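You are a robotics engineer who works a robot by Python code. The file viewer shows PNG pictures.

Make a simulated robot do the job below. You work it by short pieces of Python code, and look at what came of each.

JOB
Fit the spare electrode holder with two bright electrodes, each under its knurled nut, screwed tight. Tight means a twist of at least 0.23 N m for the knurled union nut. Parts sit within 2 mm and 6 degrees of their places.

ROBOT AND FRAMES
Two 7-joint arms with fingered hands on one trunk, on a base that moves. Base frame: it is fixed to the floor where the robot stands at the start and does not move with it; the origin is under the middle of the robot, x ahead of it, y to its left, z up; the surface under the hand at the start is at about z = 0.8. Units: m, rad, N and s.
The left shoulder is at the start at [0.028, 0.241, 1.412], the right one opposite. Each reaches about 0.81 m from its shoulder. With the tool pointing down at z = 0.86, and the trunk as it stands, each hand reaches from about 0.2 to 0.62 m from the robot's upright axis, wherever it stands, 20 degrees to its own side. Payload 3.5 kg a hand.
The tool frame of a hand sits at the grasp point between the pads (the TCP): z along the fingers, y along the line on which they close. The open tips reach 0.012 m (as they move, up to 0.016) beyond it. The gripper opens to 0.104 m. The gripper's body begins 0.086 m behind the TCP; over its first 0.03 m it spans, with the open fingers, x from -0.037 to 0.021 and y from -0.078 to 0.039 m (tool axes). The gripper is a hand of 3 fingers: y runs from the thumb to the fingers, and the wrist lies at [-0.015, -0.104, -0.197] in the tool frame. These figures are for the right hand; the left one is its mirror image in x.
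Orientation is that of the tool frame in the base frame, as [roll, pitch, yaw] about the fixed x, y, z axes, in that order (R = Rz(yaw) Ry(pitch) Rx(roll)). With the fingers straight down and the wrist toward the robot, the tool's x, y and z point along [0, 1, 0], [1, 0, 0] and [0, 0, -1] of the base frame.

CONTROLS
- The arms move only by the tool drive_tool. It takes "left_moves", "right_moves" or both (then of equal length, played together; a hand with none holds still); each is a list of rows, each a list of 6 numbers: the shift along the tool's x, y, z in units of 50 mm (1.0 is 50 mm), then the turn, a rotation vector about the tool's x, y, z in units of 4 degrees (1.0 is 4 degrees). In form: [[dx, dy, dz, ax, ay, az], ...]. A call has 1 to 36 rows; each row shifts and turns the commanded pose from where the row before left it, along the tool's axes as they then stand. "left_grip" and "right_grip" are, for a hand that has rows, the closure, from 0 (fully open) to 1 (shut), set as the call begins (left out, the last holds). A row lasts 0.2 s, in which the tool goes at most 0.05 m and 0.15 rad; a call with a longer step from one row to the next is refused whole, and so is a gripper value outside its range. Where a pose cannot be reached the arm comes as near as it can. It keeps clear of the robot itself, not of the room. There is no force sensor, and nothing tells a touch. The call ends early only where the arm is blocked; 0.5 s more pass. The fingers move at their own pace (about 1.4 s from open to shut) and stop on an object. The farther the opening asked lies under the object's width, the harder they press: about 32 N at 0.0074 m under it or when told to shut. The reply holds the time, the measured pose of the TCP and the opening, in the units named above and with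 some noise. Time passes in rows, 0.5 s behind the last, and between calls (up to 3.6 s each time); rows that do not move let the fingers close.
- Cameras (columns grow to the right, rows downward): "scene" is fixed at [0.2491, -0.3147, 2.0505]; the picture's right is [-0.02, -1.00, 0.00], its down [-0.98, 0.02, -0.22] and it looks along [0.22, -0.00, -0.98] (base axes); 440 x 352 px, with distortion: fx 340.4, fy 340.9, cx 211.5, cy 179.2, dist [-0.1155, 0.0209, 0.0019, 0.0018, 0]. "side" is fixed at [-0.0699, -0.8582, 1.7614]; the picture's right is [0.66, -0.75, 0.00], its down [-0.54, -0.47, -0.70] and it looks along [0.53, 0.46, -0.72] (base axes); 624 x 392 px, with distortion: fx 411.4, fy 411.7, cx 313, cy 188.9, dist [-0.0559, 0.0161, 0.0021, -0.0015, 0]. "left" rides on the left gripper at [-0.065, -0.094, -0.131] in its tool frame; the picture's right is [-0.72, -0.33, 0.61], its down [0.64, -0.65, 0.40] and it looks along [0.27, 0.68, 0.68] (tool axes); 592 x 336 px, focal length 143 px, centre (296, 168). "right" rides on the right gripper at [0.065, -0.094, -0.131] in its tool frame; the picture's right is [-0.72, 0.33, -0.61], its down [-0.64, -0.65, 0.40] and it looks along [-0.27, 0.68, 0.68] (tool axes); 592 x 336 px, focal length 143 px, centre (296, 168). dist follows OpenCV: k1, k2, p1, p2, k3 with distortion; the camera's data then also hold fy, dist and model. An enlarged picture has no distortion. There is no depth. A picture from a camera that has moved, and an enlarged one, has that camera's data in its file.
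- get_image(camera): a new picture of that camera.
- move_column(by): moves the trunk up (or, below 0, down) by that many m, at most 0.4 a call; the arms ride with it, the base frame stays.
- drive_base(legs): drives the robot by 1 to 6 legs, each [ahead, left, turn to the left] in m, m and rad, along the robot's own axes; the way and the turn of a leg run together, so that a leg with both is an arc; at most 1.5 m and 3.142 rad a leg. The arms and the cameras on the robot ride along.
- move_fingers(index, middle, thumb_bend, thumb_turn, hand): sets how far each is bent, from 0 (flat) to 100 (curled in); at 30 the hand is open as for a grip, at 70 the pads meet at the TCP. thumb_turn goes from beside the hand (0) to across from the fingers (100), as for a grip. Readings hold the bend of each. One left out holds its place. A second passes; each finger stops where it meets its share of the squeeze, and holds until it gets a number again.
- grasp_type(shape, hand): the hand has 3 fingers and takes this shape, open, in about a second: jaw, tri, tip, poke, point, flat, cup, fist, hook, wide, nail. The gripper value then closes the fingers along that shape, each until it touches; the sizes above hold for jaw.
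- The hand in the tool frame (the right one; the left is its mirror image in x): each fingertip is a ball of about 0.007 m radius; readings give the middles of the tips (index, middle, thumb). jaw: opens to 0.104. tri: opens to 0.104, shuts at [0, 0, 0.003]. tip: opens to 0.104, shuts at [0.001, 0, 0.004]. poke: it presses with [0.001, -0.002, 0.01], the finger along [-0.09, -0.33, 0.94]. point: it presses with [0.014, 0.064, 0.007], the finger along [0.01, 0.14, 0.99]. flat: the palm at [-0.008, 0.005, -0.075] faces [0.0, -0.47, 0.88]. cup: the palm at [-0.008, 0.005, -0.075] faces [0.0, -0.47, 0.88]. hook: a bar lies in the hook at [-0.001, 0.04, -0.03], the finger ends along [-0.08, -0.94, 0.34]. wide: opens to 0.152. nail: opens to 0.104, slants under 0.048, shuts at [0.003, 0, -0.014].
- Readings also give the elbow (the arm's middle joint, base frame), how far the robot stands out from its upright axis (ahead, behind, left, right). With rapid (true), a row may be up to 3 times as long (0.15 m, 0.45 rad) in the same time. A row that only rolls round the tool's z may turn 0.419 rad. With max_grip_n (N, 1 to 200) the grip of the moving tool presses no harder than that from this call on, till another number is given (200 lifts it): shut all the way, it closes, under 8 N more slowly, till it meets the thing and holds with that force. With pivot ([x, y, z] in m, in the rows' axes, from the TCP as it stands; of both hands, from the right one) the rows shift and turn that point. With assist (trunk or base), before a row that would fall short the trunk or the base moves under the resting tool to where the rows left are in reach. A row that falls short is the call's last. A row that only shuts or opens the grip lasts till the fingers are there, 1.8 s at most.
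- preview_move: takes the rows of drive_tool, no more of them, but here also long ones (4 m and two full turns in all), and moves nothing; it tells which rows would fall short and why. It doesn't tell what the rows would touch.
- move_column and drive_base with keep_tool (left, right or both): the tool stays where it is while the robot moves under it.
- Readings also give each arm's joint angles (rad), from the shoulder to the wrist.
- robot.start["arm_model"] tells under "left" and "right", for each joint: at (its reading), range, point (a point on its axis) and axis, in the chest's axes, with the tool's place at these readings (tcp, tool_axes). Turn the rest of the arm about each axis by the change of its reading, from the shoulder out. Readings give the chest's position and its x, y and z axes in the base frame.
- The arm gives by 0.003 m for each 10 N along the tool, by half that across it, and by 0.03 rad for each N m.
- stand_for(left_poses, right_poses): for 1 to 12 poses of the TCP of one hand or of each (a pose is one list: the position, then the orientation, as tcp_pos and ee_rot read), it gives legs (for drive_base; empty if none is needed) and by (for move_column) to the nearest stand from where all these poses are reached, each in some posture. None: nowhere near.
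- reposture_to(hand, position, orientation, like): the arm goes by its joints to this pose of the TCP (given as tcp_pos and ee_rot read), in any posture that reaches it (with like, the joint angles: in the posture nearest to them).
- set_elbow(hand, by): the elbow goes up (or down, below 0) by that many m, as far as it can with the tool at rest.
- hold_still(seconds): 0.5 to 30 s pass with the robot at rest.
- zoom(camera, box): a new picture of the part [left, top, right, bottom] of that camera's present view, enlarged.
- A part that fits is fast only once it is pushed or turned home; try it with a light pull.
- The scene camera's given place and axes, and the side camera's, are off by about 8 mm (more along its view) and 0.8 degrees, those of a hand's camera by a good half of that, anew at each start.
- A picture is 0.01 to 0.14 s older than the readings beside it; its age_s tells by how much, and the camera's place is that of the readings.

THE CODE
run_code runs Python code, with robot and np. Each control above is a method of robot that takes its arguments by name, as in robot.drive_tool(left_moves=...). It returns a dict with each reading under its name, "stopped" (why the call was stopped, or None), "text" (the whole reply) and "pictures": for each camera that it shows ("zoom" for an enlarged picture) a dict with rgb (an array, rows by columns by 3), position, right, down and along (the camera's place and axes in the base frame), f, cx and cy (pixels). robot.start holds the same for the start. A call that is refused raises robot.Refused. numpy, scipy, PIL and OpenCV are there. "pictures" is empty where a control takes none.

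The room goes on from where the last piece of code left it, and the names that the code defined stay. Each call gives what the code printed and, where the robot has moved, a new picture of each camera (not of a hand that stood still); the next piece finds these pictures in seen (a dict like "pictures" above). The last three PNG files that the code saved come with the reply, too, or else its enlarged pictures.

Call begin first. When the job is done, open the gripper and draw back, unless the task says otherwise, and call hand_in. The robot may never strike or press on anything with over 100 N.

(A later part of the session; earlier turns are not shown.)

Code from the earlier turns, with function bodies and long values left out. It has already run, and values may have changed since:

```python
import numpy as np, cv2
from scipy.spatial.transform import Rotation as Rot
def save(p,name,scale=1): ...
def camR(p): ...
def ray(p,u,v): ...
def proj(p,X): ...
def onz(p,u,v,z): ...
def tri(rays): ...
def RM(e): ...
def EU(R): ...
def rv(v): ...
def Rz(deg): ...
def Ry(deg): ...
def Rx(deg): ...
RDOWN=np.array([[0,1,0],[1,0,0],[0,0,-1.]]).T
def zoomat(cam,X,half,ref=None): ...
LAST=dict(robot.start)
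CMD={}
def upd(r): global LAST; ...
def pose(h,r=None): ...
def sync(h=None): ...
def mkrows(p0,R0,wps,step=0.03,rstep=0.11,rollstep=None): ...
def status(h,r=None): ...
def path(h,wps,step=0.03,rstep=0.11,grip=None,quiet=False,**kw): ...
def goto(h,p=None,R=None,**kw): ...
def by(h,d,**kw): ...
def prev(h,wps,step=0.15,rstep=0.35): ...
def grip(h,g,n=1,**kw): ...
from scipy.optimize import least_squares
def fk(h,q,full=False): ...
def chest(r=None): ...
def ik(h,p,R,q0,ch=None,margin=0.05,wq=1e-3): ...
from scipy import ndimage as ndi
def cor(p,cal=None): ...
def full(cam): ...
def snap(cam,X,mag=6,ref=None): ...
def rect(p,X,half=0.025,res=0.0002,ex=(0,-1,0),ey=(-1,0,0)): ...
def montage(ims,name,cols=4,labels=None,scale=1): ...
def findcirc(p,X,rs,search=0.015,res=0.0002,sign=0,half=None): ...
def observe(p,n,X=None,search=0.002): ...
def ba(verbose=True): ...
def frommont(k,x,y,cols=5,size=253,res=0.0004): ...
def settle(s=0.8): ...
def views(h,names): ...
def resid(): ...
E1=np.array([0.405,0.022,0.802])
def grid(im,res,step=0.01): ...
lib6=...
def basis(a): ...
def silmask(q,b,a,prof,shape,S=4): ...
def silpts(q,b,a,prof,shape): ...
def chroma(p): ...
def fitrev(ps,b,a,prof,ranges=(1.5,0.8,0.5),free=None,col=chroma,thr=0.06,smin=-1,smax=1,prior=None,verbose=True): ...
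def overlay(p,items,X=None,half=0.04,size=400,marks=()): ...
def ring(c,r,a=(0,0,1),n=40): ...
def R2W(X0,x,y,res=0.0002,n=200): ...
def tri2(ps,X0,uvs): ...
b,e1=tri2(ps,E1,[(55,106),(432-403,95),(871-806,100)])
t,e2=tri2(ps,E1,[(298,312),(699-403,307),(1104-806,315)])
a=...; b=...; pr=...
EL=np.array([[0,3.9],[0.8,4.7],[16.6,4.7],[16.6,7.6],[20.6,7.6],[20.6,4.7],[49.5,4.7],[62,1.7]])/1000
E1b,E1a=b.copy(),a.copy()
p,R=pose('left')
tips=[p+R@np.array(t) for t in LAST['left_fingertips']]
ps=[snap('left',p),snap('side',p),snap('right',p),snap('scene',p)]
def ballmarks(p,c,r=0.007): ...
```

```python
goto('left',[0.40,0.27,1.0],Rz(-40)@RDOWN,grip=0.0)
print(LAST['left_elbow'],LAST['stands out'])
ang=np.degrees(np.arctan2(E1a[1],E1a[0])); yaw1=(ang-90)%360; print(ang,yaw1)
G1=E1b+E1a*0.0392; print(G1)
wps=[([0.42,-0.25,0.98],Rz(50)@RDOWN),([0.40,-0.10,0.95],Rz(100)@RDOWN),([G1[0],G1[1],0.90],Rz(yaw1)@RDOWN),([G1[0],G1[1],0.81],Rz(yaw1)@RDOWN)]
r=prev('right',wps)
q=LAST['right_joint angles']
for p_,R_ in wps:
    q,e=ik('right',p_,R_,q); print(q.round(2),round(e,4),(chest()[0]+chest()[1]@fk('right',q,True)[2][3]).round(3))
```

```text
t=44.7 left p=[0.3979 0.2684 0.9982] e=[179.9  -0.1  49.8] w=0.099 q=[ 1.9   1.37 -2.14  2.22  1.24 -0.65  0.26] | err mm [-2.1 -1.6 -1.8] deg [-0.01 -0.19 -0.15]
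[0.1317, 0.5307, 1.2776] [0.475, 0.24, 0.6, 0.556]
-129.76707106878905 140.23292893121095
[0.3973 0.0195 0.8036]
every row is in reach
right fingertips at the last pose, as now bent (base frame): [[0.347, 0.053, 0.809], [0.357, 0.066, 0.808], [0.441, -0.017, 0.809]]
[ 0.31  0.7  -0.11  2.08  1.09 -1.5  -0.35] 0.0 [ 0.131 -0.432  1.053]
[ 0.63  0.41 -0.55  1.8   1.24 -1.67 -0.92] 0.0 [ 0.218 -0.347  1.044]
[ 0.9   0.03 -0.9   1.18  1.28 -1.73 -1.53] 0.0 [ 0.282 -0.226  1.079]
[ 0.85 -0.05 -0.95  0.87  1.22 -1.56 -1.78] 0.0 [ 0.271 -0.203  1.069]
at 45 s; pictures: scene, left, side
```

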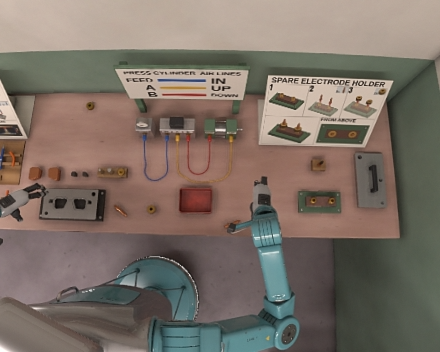

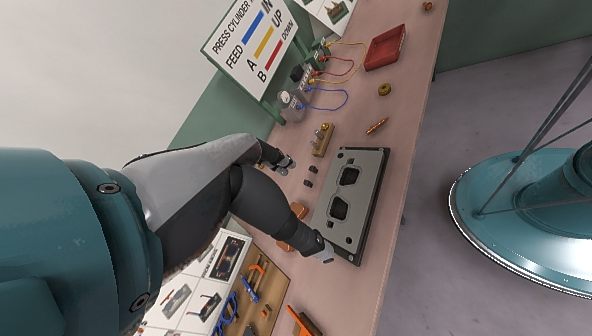

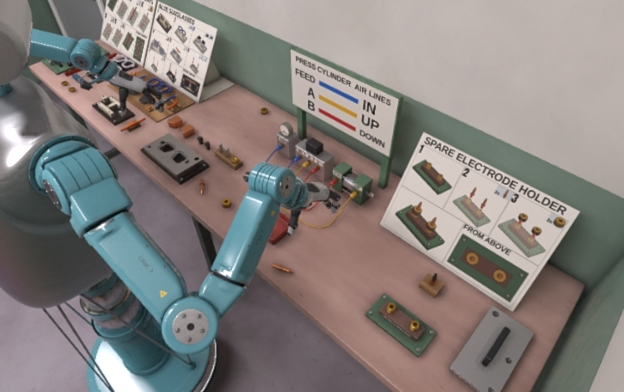

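```python
RG=Rz(yaw1)@RDOWN
path('right',[([0.42,-0.25,0.98],Rz(50)@RDOWN),([0.40,-0.10,0.95],Rz(100)@RDOWN),([G1[0],G1[1],0.90],RG)],grip=0.7)
views('right',['nut1','stud'])
goto('right',[G1[0],G1[1],0.85],step=0.02); settle(); status('right')
def look(h,X,items,cams,half=0.045,size=420,name='a.png',cols=3,extra=[]):
    ps=[snap(c,X) for c in cams]; p,R=pose(h); tips=[p+R@np.array(t) for t in LAST[h+'_fingertips']]
    montage([overlay(q,items,X=np.array(X),half=half,size=size,marks=[ballmarks(q,t) for t in tips]+extra) for q in ps],name,cols,cams); return ps
ps=look('right',G1+[0,0,0.02],[(E1b,E1a,EL)],['right','left','side','scene'],half=0.06,cols=2,size=500)
```

```text
t=50.1 right p=[0.3956 0.0187 0.9013] e=[ 179.7   -0.2 -129.5] w=0.0303 q=[ 0.95  0.06 -1.    1.17  1.38 -1.67 -1.52] | err mm [-1.7 -0.8  1.3] deg [0.03 0.39 0.28]
t=51.8 right p=[0.3956 0.0212 0.8508] e=[ 179.6   -0.2 -129.8] w=0.0303 q=[ 0.91  0.02 -1.03  1.01  1.34 -1.59 -1.65] | err mm [-1.7  1.7  0.8] deg [ 0.07  0.44 -0.01]
t=52.6 right p=[0.3949 0.0208 0.8508] e=[ 179.6   -0.1 -129.7] w=0.0303 q=[ 0.91  0.02 -1.03  1.02  1.34 -1.59 -1.65] | err mm [-2.4  1.3  0.8] deg [0.2  0.33 0.05]
at 53 s; pictures: scene, right, side, a.png
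```

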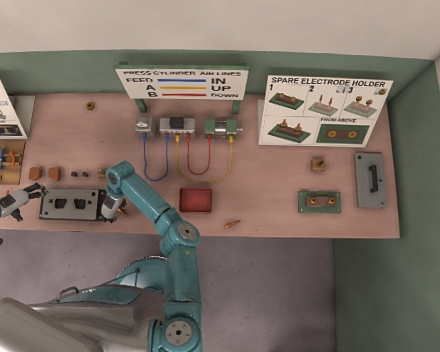

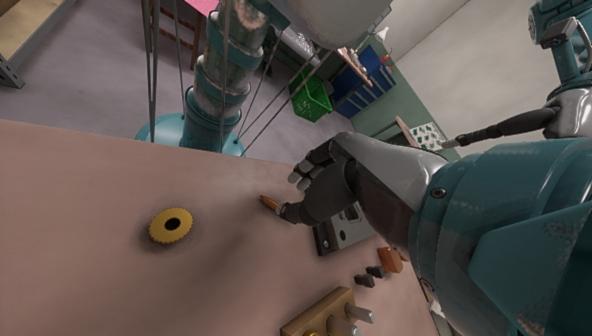

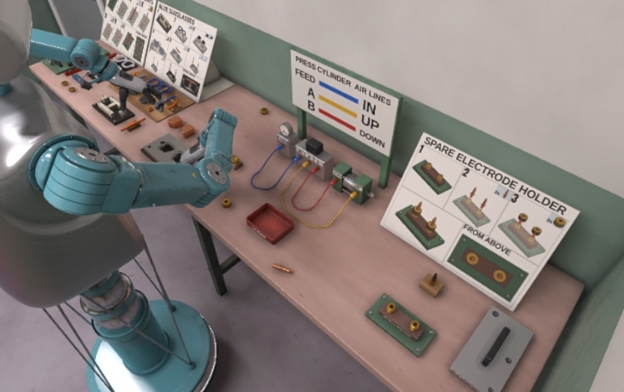

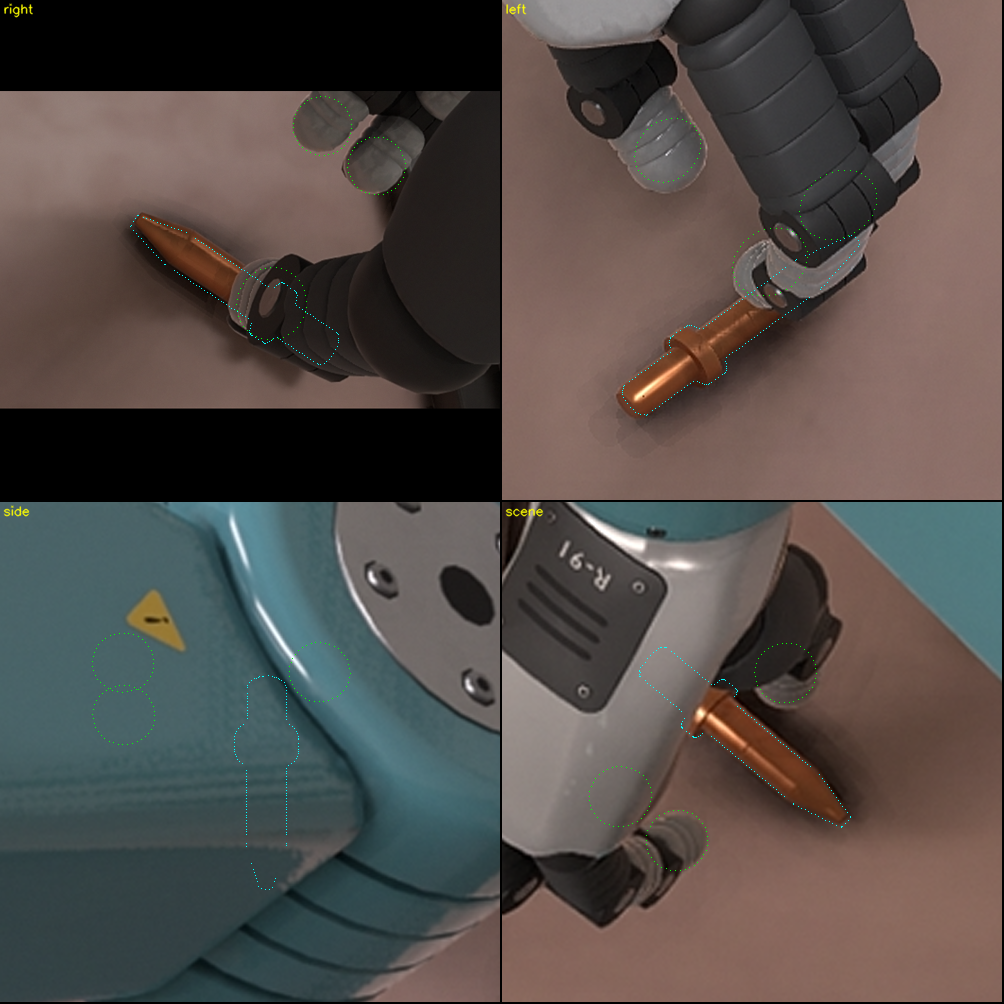

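```python
def servo(h,p,R,n=2,tol=0.0004,**kw):
    p=np.array(p,float)
    for i in range(n):
        pm,Rm=pose(h); dp=p-pm; dR=R@Rm.T
        if i and np.linalg.norm(dp)<tol and np.linalg.norm(Rot.from_matrix(dR).as_rotvec())<0.004: break
        r=goto(h,CMD[h][0]+dp,dR@CMD[h][1],quiet=True,**kw); settle(0.5)
        if r['stopped']: break
    pm,Rm=pose(h); print(f'servo {h}: p={pm} miss mm {((pm-p)*1000).round(1)} deg {np.degrees(Rot.from_matrix(Rm@R.T).as_rotvec()).round(2)} q={np.array(LAST[h+"_joint angles"]).round(2)}')
servo('right',[G1[0],G1[1],0.819],RG,n=3,step=0.01)
def probe(h,d,n,lim=0.0007,show=True):
    d=np.array(d,float); u=d/np.linalg.norm(d); e0=pose(h)[0]-CMD[h][0]; T0=np.array(LAST[h+'_fingertips'])
    for i in range(n):
        r=by(h,d,quiet=True); settle(0.5); e=pose(h)[0]-CMD[h][0]-e0; dT=(np.array(LAST[h+'_fingertips'])-T0)*1000
        if show: print(pose(h)[0],'lag mm',(e*1000).round(1),'dtips',dT.round(1).tolist(),LAST[h+'_width'])
        if -e@u>lim or r['stopped'] or abs(dT).max()>0.9: return True
    return False
probe('right',[0,0,-0.001],12)
```

```text
servo right: p=[0.3971 0.0203 0.8203] miss mm [-0.2  0.8  1.3] deg [ 0.    0.27 -0.29] q=[ 0.89 -0.02 -1.03  0.88  1.32 -1.53 -1.75]
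[0.3986 0.0191 0.8181] lag mm [ 1.5 -1.2 -1.2] dtips [[0.0, 0.0, 0.0], [0.0, 0.0, 0.0], [0.0, 0.0, 0.0]] 0.0303
[0.3961 0.0198 0.8186] lag mm [-1.  -0.5  0.3] dtips [[0.0, 0.0, 0.0], [0.0, 0.0, 0.0], [0.0, 0.0, 0.0]] 0.0303
[0.3974 0.0201 0.8169] lag mm [ 0.3 -0.2 -0.4] dtips [[0.0, 0.0, 0.0], [0.0, 0.0, 0.0], [0.0, 0.0, 0.0]] 0.0303
[0.3963 0.0201 0.8155] lag mm [-0.8 -0.2 -0.8] dtips [[0.0, 0.0, 0.0], [0.0, 0.0, 0.0], [0.0, 0.0, 0.0]] 0.0303
[0.3969 0.0206 0.8138] lag mm [-0.2  0.3 -1.5] dtips [[0.0, 0.0, 0.0], [0.0, 0.0, 0.0], [0.0, 0.0, 0.0]] 0.0303
[0.3985 0.0196 0.8136] lag mm [ 1.4 -0.7 -0.7] dtips [[0.0, 0.0, 0.0], [0.0, 0.0, 0.0], [0.0, 0.0, 0.0]] 0.0303
[0.3983 0.0193 0.8124] lag mm [ 1.2 -1.  -0.9] dtips [[0.0, 0.0, 0.0], [0.0, 0.0, 0.0], [0.0, 0.0, 0.0]] 0.0303
[0.3983 0.0193 0.812 ] lag mm [ 1.2 -1.  -0.3] dtips [[0.0, 0.0, 0.0], [0.0, 0.0, 0.0], [0.0, 0.0, 0.0]] 0.0304
[0.3975 0.02   0.8121] lag mm [ 0.4 -0.3  0.8] dtips [[-1.0, 0.6, -1.8], [0.0, 0.0, 0.0], [0.0, 0.0, 0.0]] 0.0334
at 65 s; pictures: scene, right, side
```

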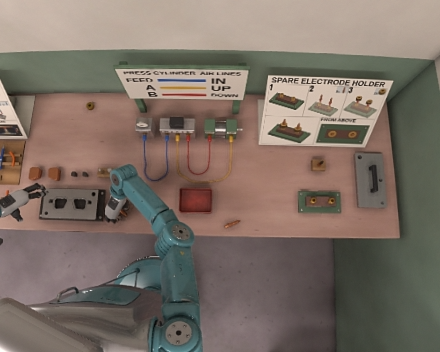

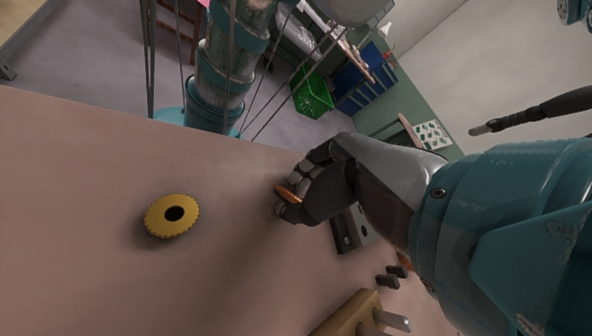

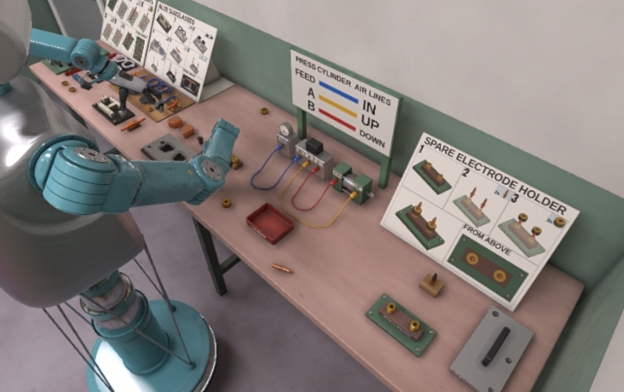

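```python
for i in range(5):
    r=settle(0.5); print(r['time_s'],r['right_tcp_pos'],r['right_ee_rot'],r['right_fingertips'],r['right_bend'],r['chest position'],r['right_joint angles'])
ps=look('right',G1+[0,0,0.005],[(E1b+[0,0,0.002],E1a,EL)],['right','left','scene'],half=0.04,cols=3,size=420)
```

```text
65.3 [0.3986, 0.0201, 0.8129] [3.141, -0.003, -2.27] [[0.0058, 0.0239, 0.0043], [-0.0112, 0.0215, 0.0035], [-0.0003, -0.0234, 0.0032]] [58.0, 58.0, 58.0, 100.0] [0.029, -0.0, 1.2756] [0.906, -0.03, -1.077, 0.84, 1.349, -1.497, -1.772]
65.8 [0.3983, 0.0203, 0.8129] [3.141, -0.003, -2.27] [[0.0058, 0.0239, 0.0043], [-0.0104, 0.0234, 0.0038], [-0.0003, -0.0234, 0.0032]] [58.0, 58.0, 58.0, 100.0] [0.0289, 0.0001, 1.2756] [0.906, -0.03, -1.077, 0.84, 1.349, -1.497, -1.772]
66.3 [0.3981, 0.0205, 0.8132] [3.138, -0.001, -2.268] [[0.0061, 0.0218, 0.0045], [-0.0104, 0.0234, 0.0038], [0.0002, -0.0246, 0.0021]] [58.0, 58.0, 57.0, 100.0] [0.0289, 0.0001, 1.2756] [0.906, -0.03, -1.075, 0.836, 1.353, -1.499, -1.773]
66.9 [0.3984, 0.0203, 0.8131] [3.138, -0.001, -2.268] [[0.0061, 0.0218, 0.0045], [-0.0104, 0.0234, 0.0038], [0.0002, -0.0246, 0.0021]] [58.0, 58.0, 57.0, 100.0] [0.029, -0.0, 1.2756] [0.906, -0.03, -1.075, 0.834, 1.351, -1.499, -1.775]
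67.4 [0.3985, 0.0202, 0.813] [3.14, -0.001, -2.268] [[0.0056, 0.0228, 0.004], [-0.0104, 0.0234, 0.0038], [0.0002, -0.0246, 0.0021]] [58.0, 58.0, 57.0, 100.0] [0.029, -0.0, 1.2756] [0.906, -0.03, -1.075, 0.836, 1.351, -1.497, -1.775]
at 67 s; pictures: scene, side, a.png
```

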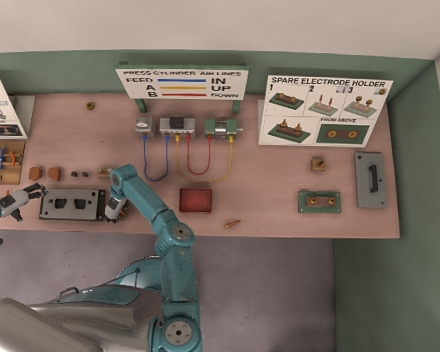

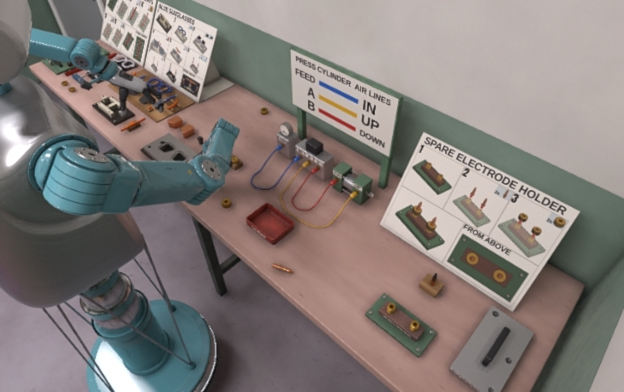

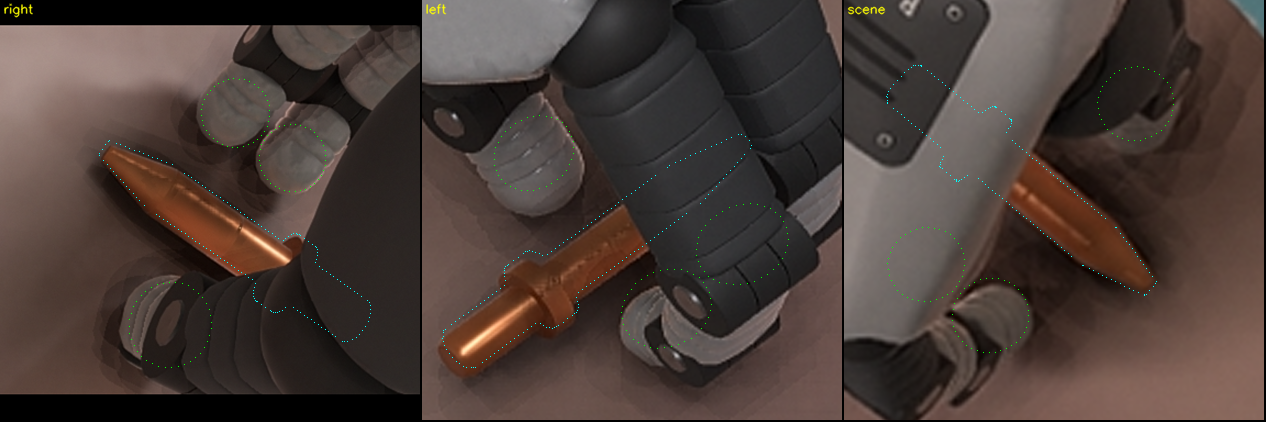

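```python
by('right',np.array([0,0,0.0018])+0.001*np.array([E1a[0],E1a[1],0])); settle(0.5); status('right')
grip('right',0.82,max_grip_n=8)
grip('right',1.0,n=4,max_grip_n=8); settle(0.5)
ps=look('right',G1+[0,0,0.005],[(E1b+[0,0,0.0012],E1a,EL)],['right','left','scene'],half=0.04,cols=3,size=420)
```

```text
t=67.9 right p=[0.3979 0.0204 0.8123] e=[ 179.9   -0.1 -129.9] w=0.0321 q=[ 0.9  -0.02 -1.08  0.85  1.35 -1.5  -1.77] | err mm [-0.8  2.3  1.1] deg [0.04 0.04 0.2 ]
t=68.4 right p=[0.3962 0.0195 0.8135] e=[ 179.9   -0.1 -129.9] w=0.0285 q=[ 0.9  -0.02 -1.08  0.85  1.35 -1.5  -1.77] | err mm [-2.5  1.4  2.3] deg [0.04 0.04 0.2 ]
t=69.5 right p=[0.3972 0.018  0.8118] e=[ 179.8   -0.1 -129.9] w=0.0193 q=[ 0.9  -0.02 -1.08  0.85  1.35 -1.5  -1.77] | err mm [-1.5 -0.1  0.6] deg [0.11 0.13 0.2 ]
  tips [[0.006, 0.0151, 0.0032], [-0.0113, 0.0167, 0.0031], [0.0001, -0.0128, 0.0018]] bend [65.0, 63.0, 63.0, 100.0]
t=71.3 right p=[0.3967 0.0194 0.8128] e=[ 179.8   -0.1 -129.9] w=0.0054 q=[ 0.9  -0.02 -1.08  0.85  1.35 -1.5  -1.77] | err mm [-2.   1.3  1.6] deg [0.11 0.13 0.2 ]
  tips [[0.006, 0.0079, 0.0027], [-0.0108, 0.01, 0.0049], [-0.0001, -0.0103, 0.0031]] bend [70.0, 68.0, 68.0, 100.0]
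at 72 s; pictures: scene, right, side, a.png
```

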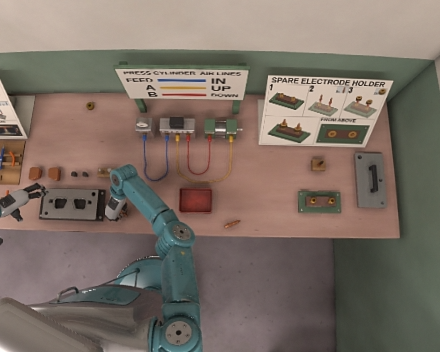

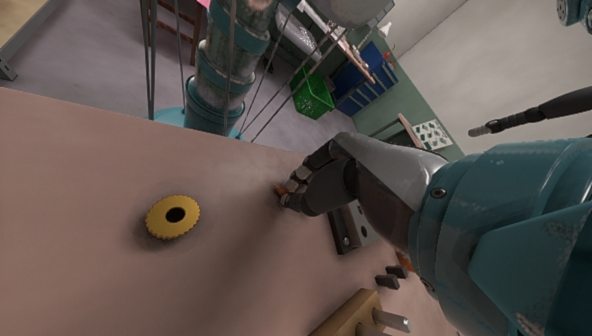

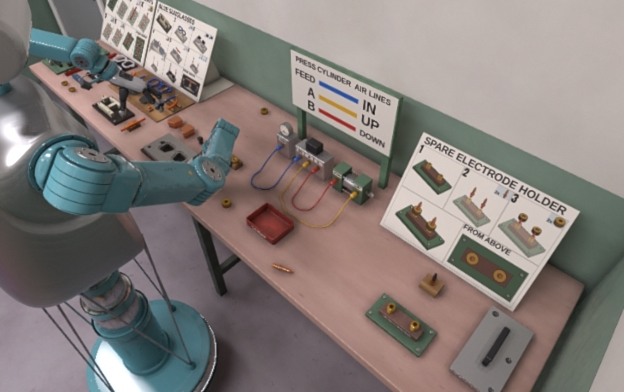

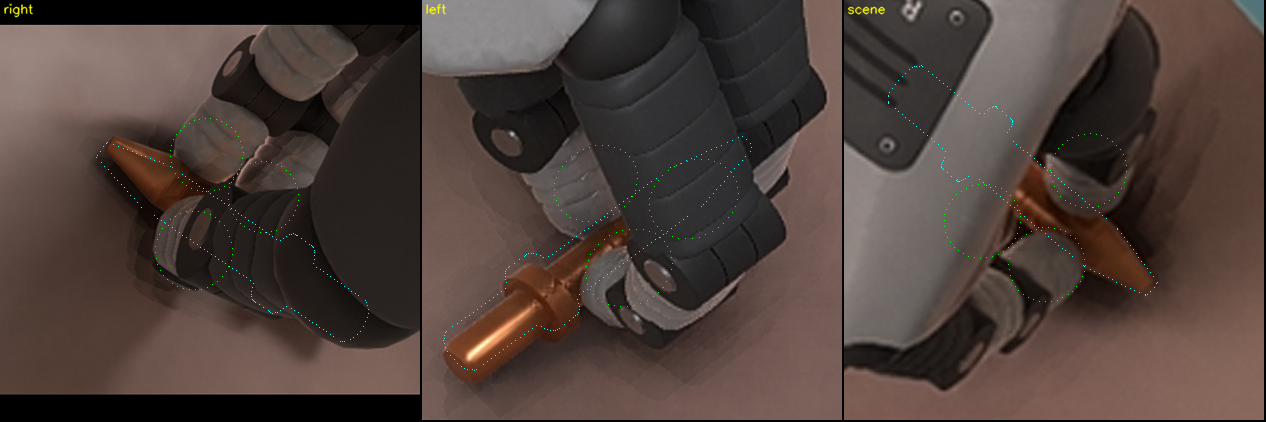

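```python
grip('right',0.76,n=3,max_grip_n=8); settle(1.0)
def fkw(h,r=None):
    r=r or LAST; cp,cR=chest(r); p,R=fk(h,r[h+'_joint angles']); return cp+cR@p
for i in range(6):
    by('right',[0,0,-0.001],quiet=True); a=pose('right')[0]; settle(0.5); b_=pose('right')[0]; settle(0.5)
    print('cmd z',CMD['right'][0][2].round(4),a,b_,pose('right')[0],'fk',fkw('right'),np.array(LAST['right_fingertips'])[:,1:].ravel(),LAST['right_ee_rot'])
ps=look('right',G1+[0,0,0.005],[(E1b+[0,0,0.0012],E1a,EL)],['right','left','scene'],half=0.04,cols=3,size=420)
```

```text
t=73.5 right p=[0.3967 0.0195 0.8124] e=[ 179.8   -0.1 -129.9] w=0.0266 q=[ 0.9  -0.02 -1.08  0.85  1.35 -1.5  -1.77] | err mm [-2.   1.4  1.2] deg [0.11 0.13 0.2 ]
  tips [[0.0058, 0.019, 0.0041], [-0.0108, 0.0197, 0.0045], [0.0005, -0.0211, 0.0036]] bend [61.0, 60.0, 59.0, 100.0]
cmd z 0.8102 [0.396  0.0189 0.8123] [0.3978 0.0196 0.8132] [0.398  0.0196 0.8132] fk [0.3979 0.0198 0.8121] [ 0.019   0.0041  0.0197  0.0045 -0.0194  0.0026] [3.14, -0.001, -2.268]
cmd z 0.8092 [0.3974 0.0201 0.8123] [0.3972 0.0198 0.8125] [0.3973 0.0198 0.8125] fk [0.3992 0.02   0.8122] [ 0.0199  0.004   0.0194  0.0036 -0.0205  0.0031] [3.141, -0.003, -2.266]
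cmd z 0.8082 [0.3974 0.02   0.8122] [0.3973 0.02   0.8122] [0.3973 0.02   0.8122] fk [0.3988 0.0203 0.8119] [ 0.0199  0.004   0.0194  0.0036 -0.0205  0.0031] [3.141, -0.003, -2.266]
cmd z 0.8072 [0.3973 0.0198 0.812 ] [0.3973 0.0198 0.812 ] [0.3974 0.0199 0.812 ] fk [0.3988 0.0199 0.8116] [ 0.0187  0.0043  0.0195  0.0036 -0.0205  0.0031] [3.141, -0.003, -2.268]
cmd z 0.8062 [0.397  0.0198 0.8123] [0.3974 0.0195 0.8122] [0.397  0.0194 0.8122] fk [0.3998 0.0198 0.8121] [ 0.0204  0.0043  0.0184  0.0037 -0.0199  0.0031] [-3.141, -0.001, -2.269]
cmd z 0.8052 [0.3969 0.0197 0.8119] [0.3968 0.0198 0.8119] [0.397  0.0199 0.8119] fk [0.3989 0.0208 0.8112] [ 0.0195  0.0044  0.0184  0.0037 -0.0211  0.0028] [-3.141, 0.001, -2.269]
at 84 s; pictures: scene, right, side, a.png
```

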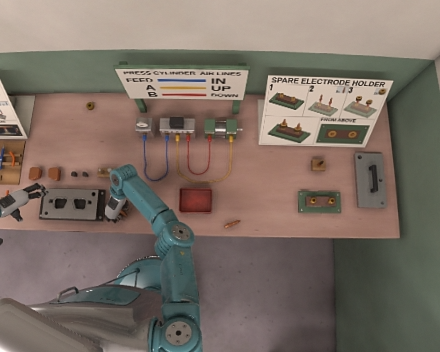

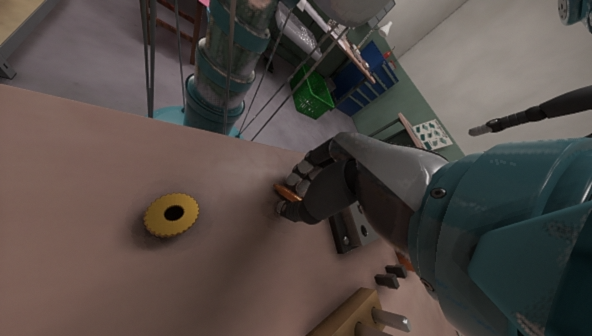

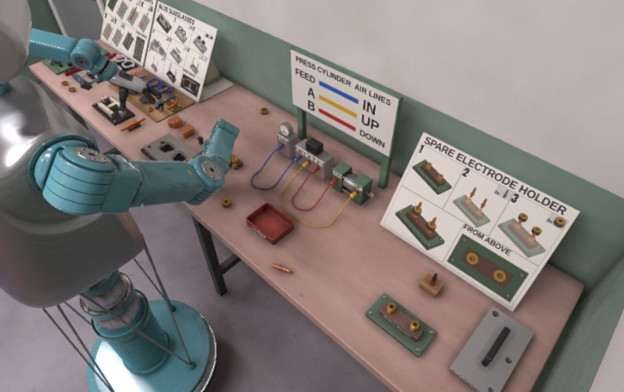

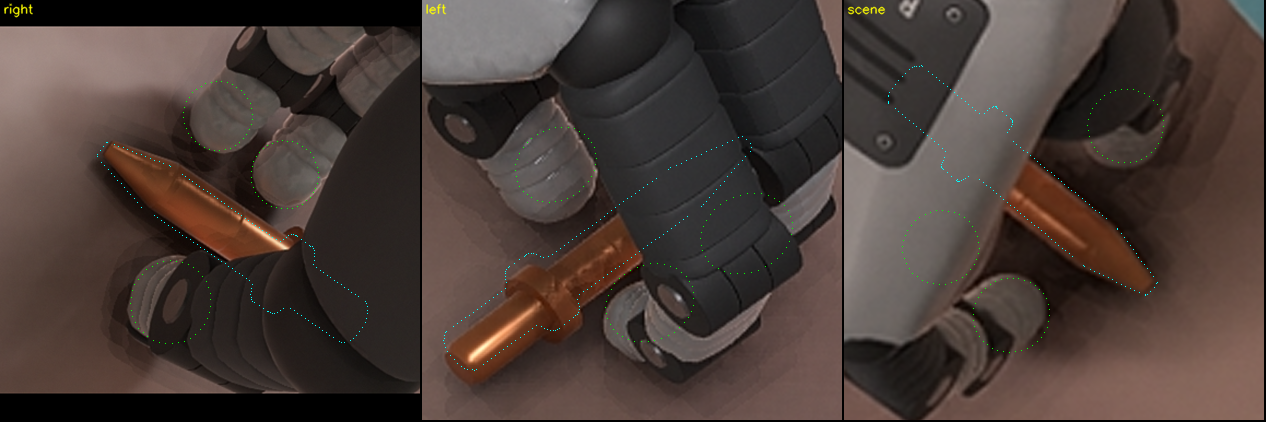

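```python
by('right',[0,0,0.005]); settle(0.5)
grip('right',1.0,n=8,max_grip_n=12); settle(0.5)
by('right',[0,0,0.008],step=0.002); settle(0.8); status('right'); print(LAST['right_fingertips'])
ps=look('right',G1+[0,0,0.010],[(E1b+[0,0,0.0072],E1a,EL)],['right','left','scene'],half=0.04,cols=3,size=420)
```

```text
t=84.4 right p=[0.3956 0.0198 0.8118] e=[ 179.9   -0.1 -129.9] w=0.0255 q=[ 0.9  -0.02 -1.07  0.85  1.35 -1.5  -1.76] | err mm [-3.1  1.7  1.6] deg [0.04 0.04 0.2 ]
t=87.2 right p=[0.3956 0.0197 0.812 ] e=[ 179.8   -0.1 -129.9] w=0.0032 q=[ 0.9  -0.02 -1.07  0.85  1.35 -1.5  -1.77] | err mm [-3.1  1.6  1.8] deg [0.11 0.13 0.2 ]
  tips [[0.0046, 0.0083, 0.0043], [-0.011, 0.0077, 0.0044], [0.0003, -0.0096, 0.0031]] bend [69.0, 69.0, 68.0, 100.0]
t=89.0 right p=[0.3972 0.0209 0.8203] e=[ 179.8   -0.1 -129.9] w=0.0025 q=[ 0.9  -0.01 -1.07  0.88  1.35 -1.52 -1.75] | err mm [-1.5  2.8  2.1] deg [0.11 0.13 0.2 ]
t=89.8 right p=[0.3969 0.021  0.8207] e=[ 179.8   -0.1 -129.9] w=0.0001 q=[ 0.9  -0.01 -1.07  0.88  1.35 -1.52 -1.74] | err mm [-1.8  2.9  2.5] deg [0.11 0.13 0.2 ]
[[0.0062, 0.0041, 0.0041], [-0.0115, 0.0043, 0.0041], [-0.0007, -0.0037, 0.0032]]
at 90 s; pictures: scene, right, side, a.png
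```

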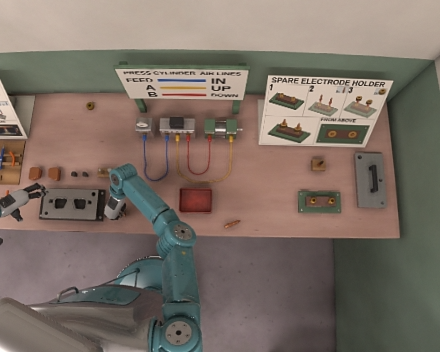

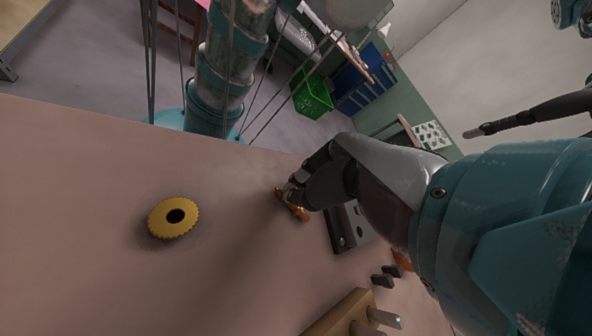

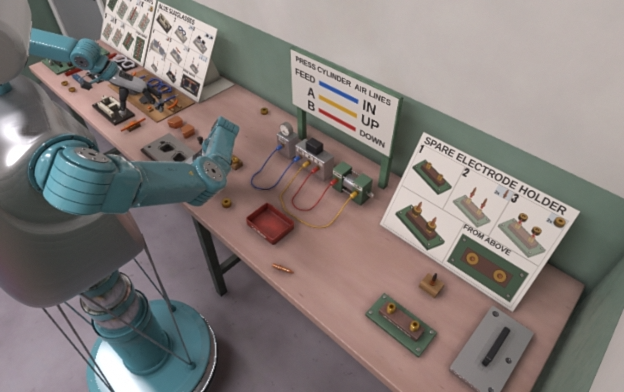

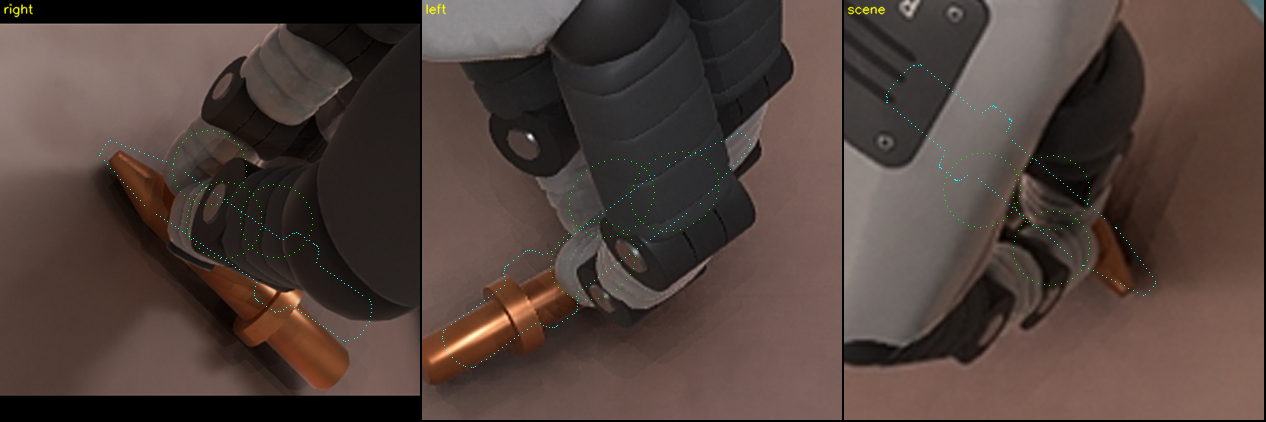

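```python
by('right',[0,0,0.06],step=0.02)
r=upd(robot.grasp_type(shape='nail',hand='right')); print(r['right_fingertips'],r['right_width'],r['right_bend'],r['right_tcp_pos'])
ims=[]
for g in (0.55,0.7,0.8,0.9,1.0):
    grip('right',g,n=3,max_grip_n=5); settle(0.5)
    if g in (0.7,0.9,1.0):
        p,R=pose('right'); X=p+R@np.array([0,0,-0.015]); tips=[p+R@np.array(t) for t in LAST['right_fingertips']]
        for c in ('right','left'):
            q=snap(c,X,mag=4 if c=='right' else 6); ims.append(overlay(q,[],X=X,half=0.045,size=420,marks=[ballmarks(q,t) for t in tips]))
montage(ims[0::2]+ims[1::2],'a.png',3)
```

```text
t=90.9 right p=[0.3982 0.0201 0.8786] e=[ 179.9   -0.1 -129.9] w=0.0001 q=[ 0.94  0.05 -1.03  1.1   1.38 -1.62 -1.58] | err mm [-0.5  2.   0.4] deg [0.04 0.04 0.2 ]
[[0.0005, 0.0572, 0.0019], [-0.0087, -0.0032, -0.0461], [-0.0003, -0.0552, 0.0031]] 0.092 [33.0, 92.0, 32.0, 98.0] [0.3983, 0.0201, 0.8784]
t=93.4 right p=[0.3982 0.0201 0.8784] e=[ 179.8   -0.1 -129.9] w=0.0477 q=[ 0.94  0.05 -1.03  1.1   1.38 -1.62 -1.58] | err mm [-0.5  2.   0.2] deg [0.11 0.13 0.2 ]
  tips [[0.0018, 0.0301, -0.0141], [-0.0091, -0.0041, -0.0482], [0.001, -0.0308, -0.0133]] bend [61.0, 93.0, 39.0, 100.0]
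t=95.3 right p=[0.3982 0.0201 0.8784] e=[ 179.8   -0.1 -129.9] w=0.031 q=[ 0.94  0.05 -1.03  1.1   1.38 -1.62 -1.58] | err mm [-0.5  2.   0.2] deg [0.11 0.13 0.2 ]
  tips [[0.0016, 0.0226, -0.0142], [-0.0095, -0.0041, -0.0469], [0.0021, -0.0231, -0.0145]] bend [70.0, 93.0, 50.0, 100.0]
t=97.3 right p=[0.3982 0.0201 0.8784] e=[ 179.8   -0.1 -129.9] w=0.0198 q=[ 0.94  0.05 -1.03  1.1   1.38 -1.62 -1.58] | err mm [-0.5  2.   0.2] deg [0.11 0.13 0.2 ]
  tips [[0.0039, 0.0175, -0.012], [-0.0095, -0.0041, -0.0469], [0.0021, -0.0183, -0.0152]] bend [72.0, 93.0, 50.0, 100.0]
t=99.7 right p=[0.3982 0.0201 0.8784] e=[ 179.8   -0.1 -129.9] w=0.0115 q=[ 0.94  0.05 -1.03  1.1   1.38 -1.62 -1.58] | err mm [-0.5  2.   0.2] deg [0.11 0.13 0.2 ]
  tips [[0.0032, 0.0122, -0.0142], [-0.0095, -0.0041, -0.0469], [0.0033, -0.0127, -0.0155]] bend [74.0, 93.0, 50.0, 100.0]
t=101.8 right p=[0.3982 0.0201 0.8784] e=[ 179.8   -0.1 -129.9] w=0.0 q=[ 0.94  0.05 -1.03  1.1   1.38 -1.62 -1.58] | err mm [-0.5  2.   0.2] deg [0.11 0.13 0.2 ]
  tips [[0.0049, 0.0037, -0.0133], [-0.0079, -0.0035, -0.0515], [0.0024, -0.0063, -0.0152]] bend [76.0, 96.0, 50.0, 100.0]
at 102 s; pictures: scene, right, side, a.png
```

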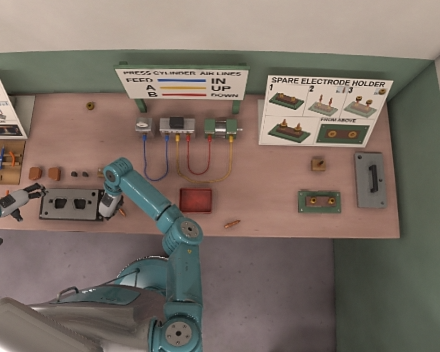

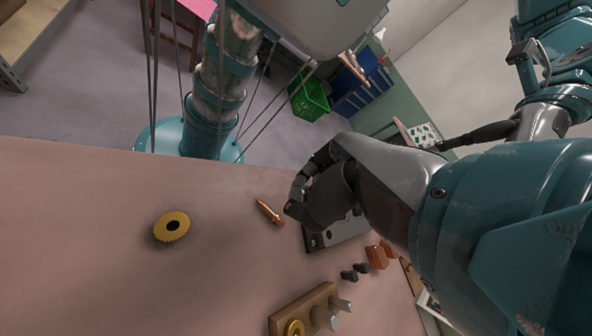

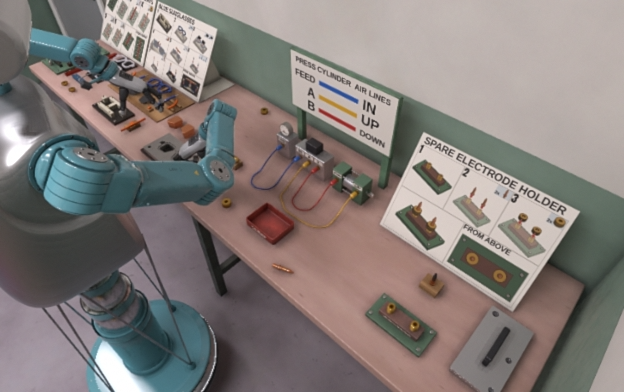

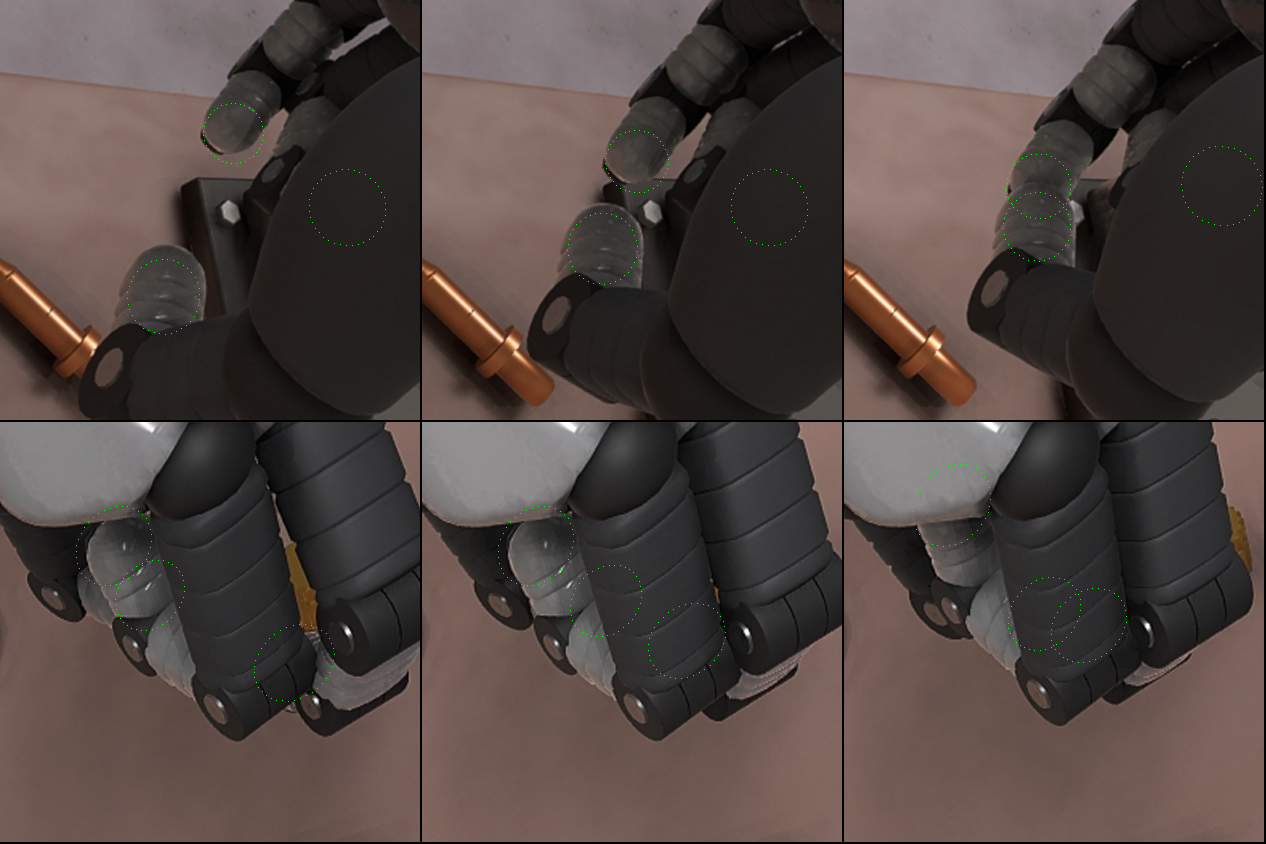

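```python
grip('right',0.78,n=3,max_grip_n=5)
by('right',[0.03,-0.03,0.0]); settle(1.0)
E1=np.array([0.405,0.022,0.805])
ps=[snap('scene',E1),snap('right',E1,mag=5),snap('left',E1)]
montage([grid(rect(p,E1,0.04,0.0002),0.0002) for p in ps],'a.png',3)
```

```text
t=103.6 right p=[0.3982 0.0201 0.8784] e=[ 179.8   -0.1 -129.9] w=0.0223 q=[ 0.94  0.05 -1.03  1.1   1.38 -1.62 -1.58] | err mm [-0.5  2.   0.2] deg [0.11 0.13 0.2 ]
  tips [[0.0022, 0.0195, -0.0131], [-0.0084, -0.0035, -0.047], [0.0006, -0.0186, -0.0155]] bend [71.0, 93.0, 50.0, 100.0]
t=104.4 right p=[ 0.4275 -0.0112  0.8792] e=[ 179.6   -0.1 -129.9] w=0.0223 q=[ 0.99  0.06 -1.    0.98  1.4  -1.65 -1.7 ] | err mm [-1.2  0.7  1. ] deg [0.22 0.26 0.2 ]
at 105 s; pictures: scene, right, side, a.png
```

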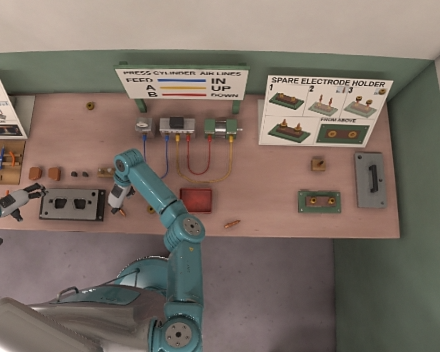

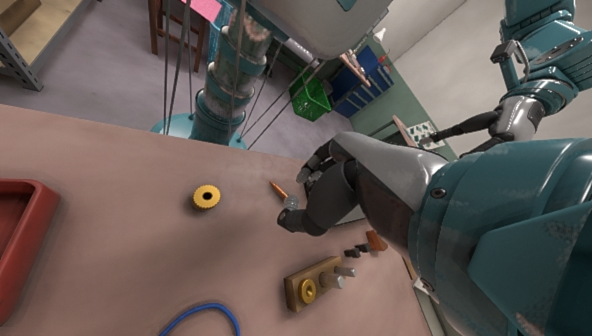

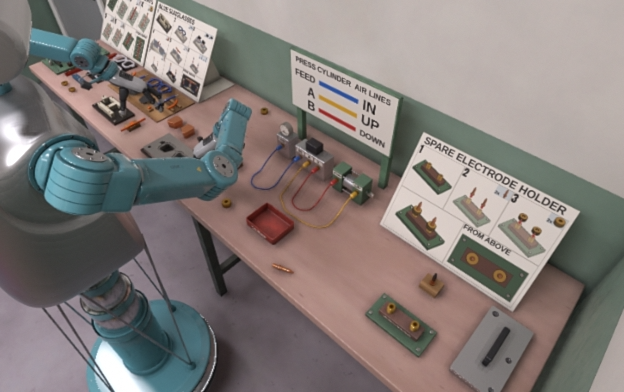

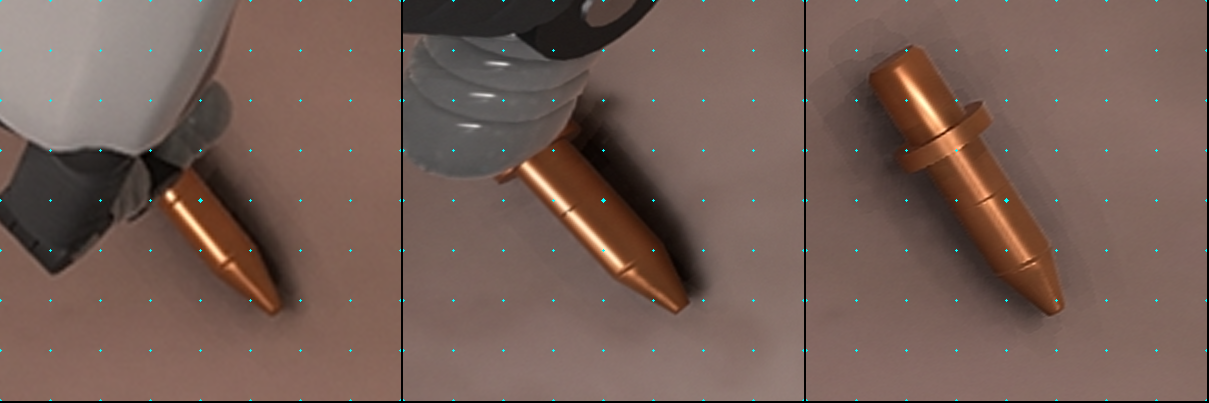

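```python
def lying(ps,tip,ang,zt=0.7995):
    a=np.array([np.cos(np.radians(ang)),np.sin(np.radians(ang)),-0.105]); a/=np.linalg.norm(a)
    b=np.array([tip[0],tip[1],zt+0.0034])-a*0.062
    b,a,_=fitrev(ps,b,a,EL,ranges=(2,1.2,0.7),prior=lambda b,a:np.array([(a[2]+0.105)*300,((b+a*0.0495)[2]-zt-0.0047)*3000]))
    return b,a
E1b,E1a=lying(ps[:2],(0.383,0.0067),-142)
montage([overlay(p,[(E1b,E1a,EL)]) for p in ps],'a.png',3)
def pickpose(b,a,s,tilt=6):
    yaw=(np.degrees(np.arctan2(a[1],a[0]))-90)%360
    R=Rz(yaw)@RDOWN@Ry(-tilt)
    return b+a*s,R,yaw
G1,RG,yaw1=pickpose(E1b,E1a,0.036); print(G1,yaw1,RG[:,0],E1a)
PIN=np.array([0.0025,0,-0.0142])   # middle between the tips, tool frame
tcp=G1-RG@PIN; print(tcp)
goto('right',tcp+[0,0,0.05],RG); settle(0.5)
servo('right',tcp+[0,0,0.016],RG,n=2,step=0.012)
ps=look('right',G1+[0,0,0.008],[(E1b,E1a,EL)],['right','left','scene'],half=0.04,cols=3,size=420,name='b.png')
```

```text
fit b [0.4307 0.046  0.8101] a [-0.7679 -0.632  -0.1049] n [56, 98] med mm 0.108
[0.4031 0.0233 0.8064] 129.4559359212256 [-0.7679 -0.632  -0.1045] [-0.7679 -0.632  -0.1049]
[0.4061 0.0258 0.7925]
t=106.3 right p=[0.405  0.0265 0.8443] e=[ 179.9    6.1 -140.2] w=0.0223 q=[ 0.84  0.12 -1.02  1.19  1.32 -1.4  -1.52] | err mm [-1.1  0.7  1.8] deg [0.16 0.04 0.36]
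servo right: p=[0.406  0.0253 0.8084] miss mm [-0.1 -0.5 -0.1] deg [ 0.12  0.08 -0.1 ] q=[ 0.81  0.09 -1.02  1.06  1.31 -1.34 -1.62]
at 109 s; pictures: scene, right, side, a.png, b.png
```

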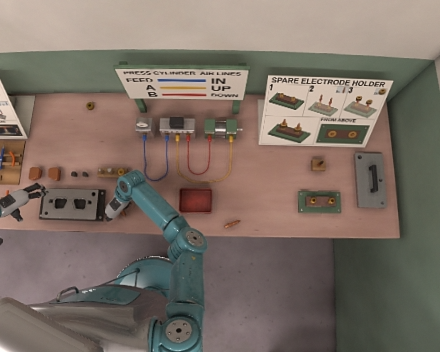

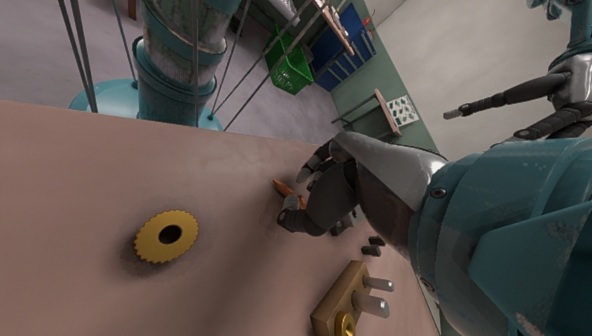

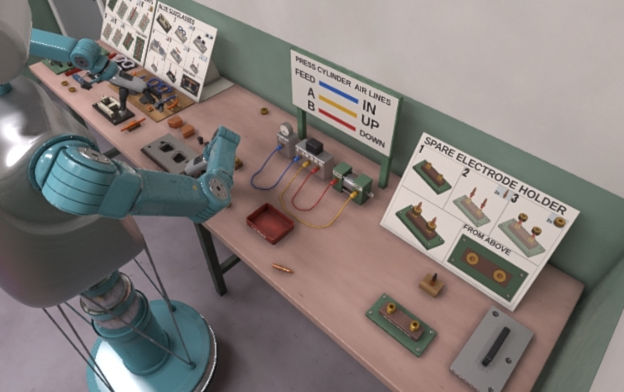

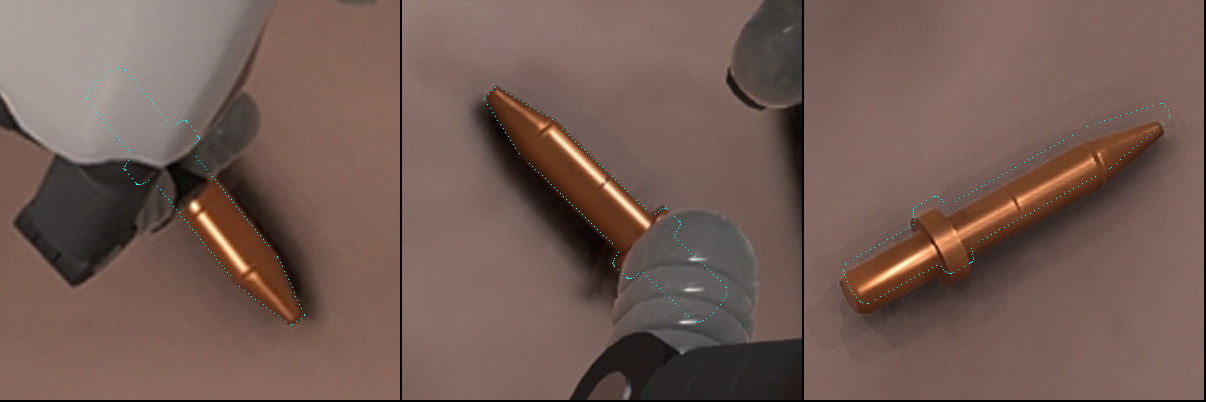

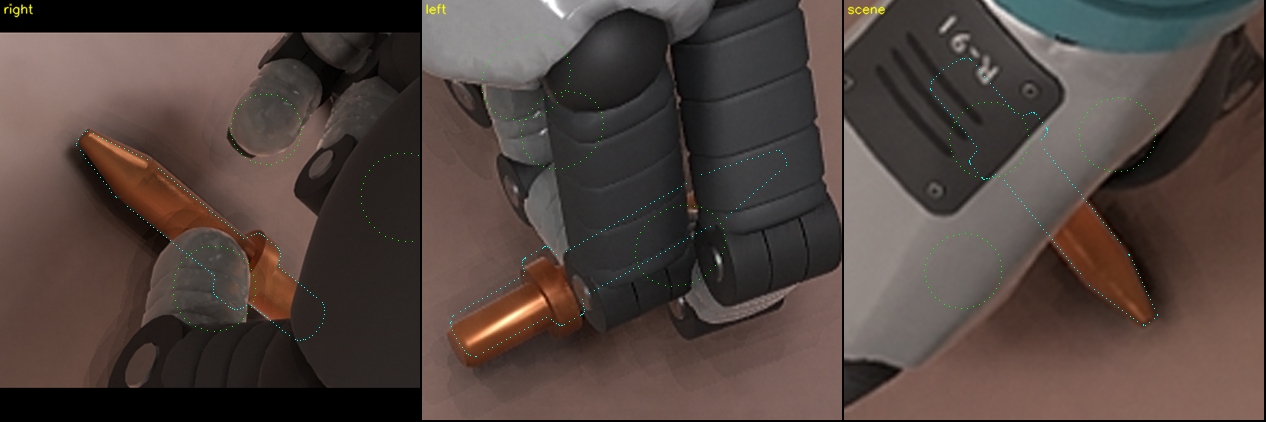

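```python
def down(h,n,dz=0.001,lim=0.002,u=(0,0,-1),show=True,e0=None):
    u=np.array(u,float); 
    if e0 is None: e0=pose(h)[0]-CMD[h][0]
    for i in range(n):
        r=by(h,u*dz,quiet=True); a=pose(h)[0]; settle(0.5); m=(a+pose(h)[0])/2; e=m-CMD[h][0]-e0
        if show: print(m,'lag mm',(e*1000).round(1),'w',LAST[h+'_width'],np.degrees(Rot.from_matrix(pose(h)[1]@CMD[h][1].T).as_rotvec()).round(1))
        if -e@u>lim or r['stopped']: return True
    return False
e0=pose('right')[0]-CMD['right'][0]
by('right',[0,0,-0.008],step=0.004)
print(down('right',10,lim=0.0015,e0=e0))
ps=look('right',G1+[0,0,0.004],[(E1b,E1a,EL)],['right','left'],half=0.04,cols=3,size=500,name='b.png')
```

```text
t=109.9 right p=[0.4049 0.0244 0.8016] e=[ 179.9    6.  -140.5] w=0.0223 q=[ 0.81  0.08 -1.03  1.03  1.31 -1.33 -1.64] | err mm [-2.3  0.9  0.7] deg [0.09 0.31 0.19]
[0.4057 0.025  0.8007] lag mm [-0.3 -0.3  1.3] w 0.0223 [0.1 0.3 0.1]
[0.4053 0.0249 0.7996] lag mm [-0.7 -0.4  1.2] w 0.0223 [0.1 0.3 0.1]
[0.4051 0.025  0.7979] lag mm [-1.  -0.3  0.5] w 0.0223 [0.1 0.3 0.1]
[0.4049 0.0256 0.7983] lag mm [-1.1  0.3  1.9] w 0.0223 [0.1 0.3 0.1]
True
at 114 s; pictures: scene, right, side, b.png
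```

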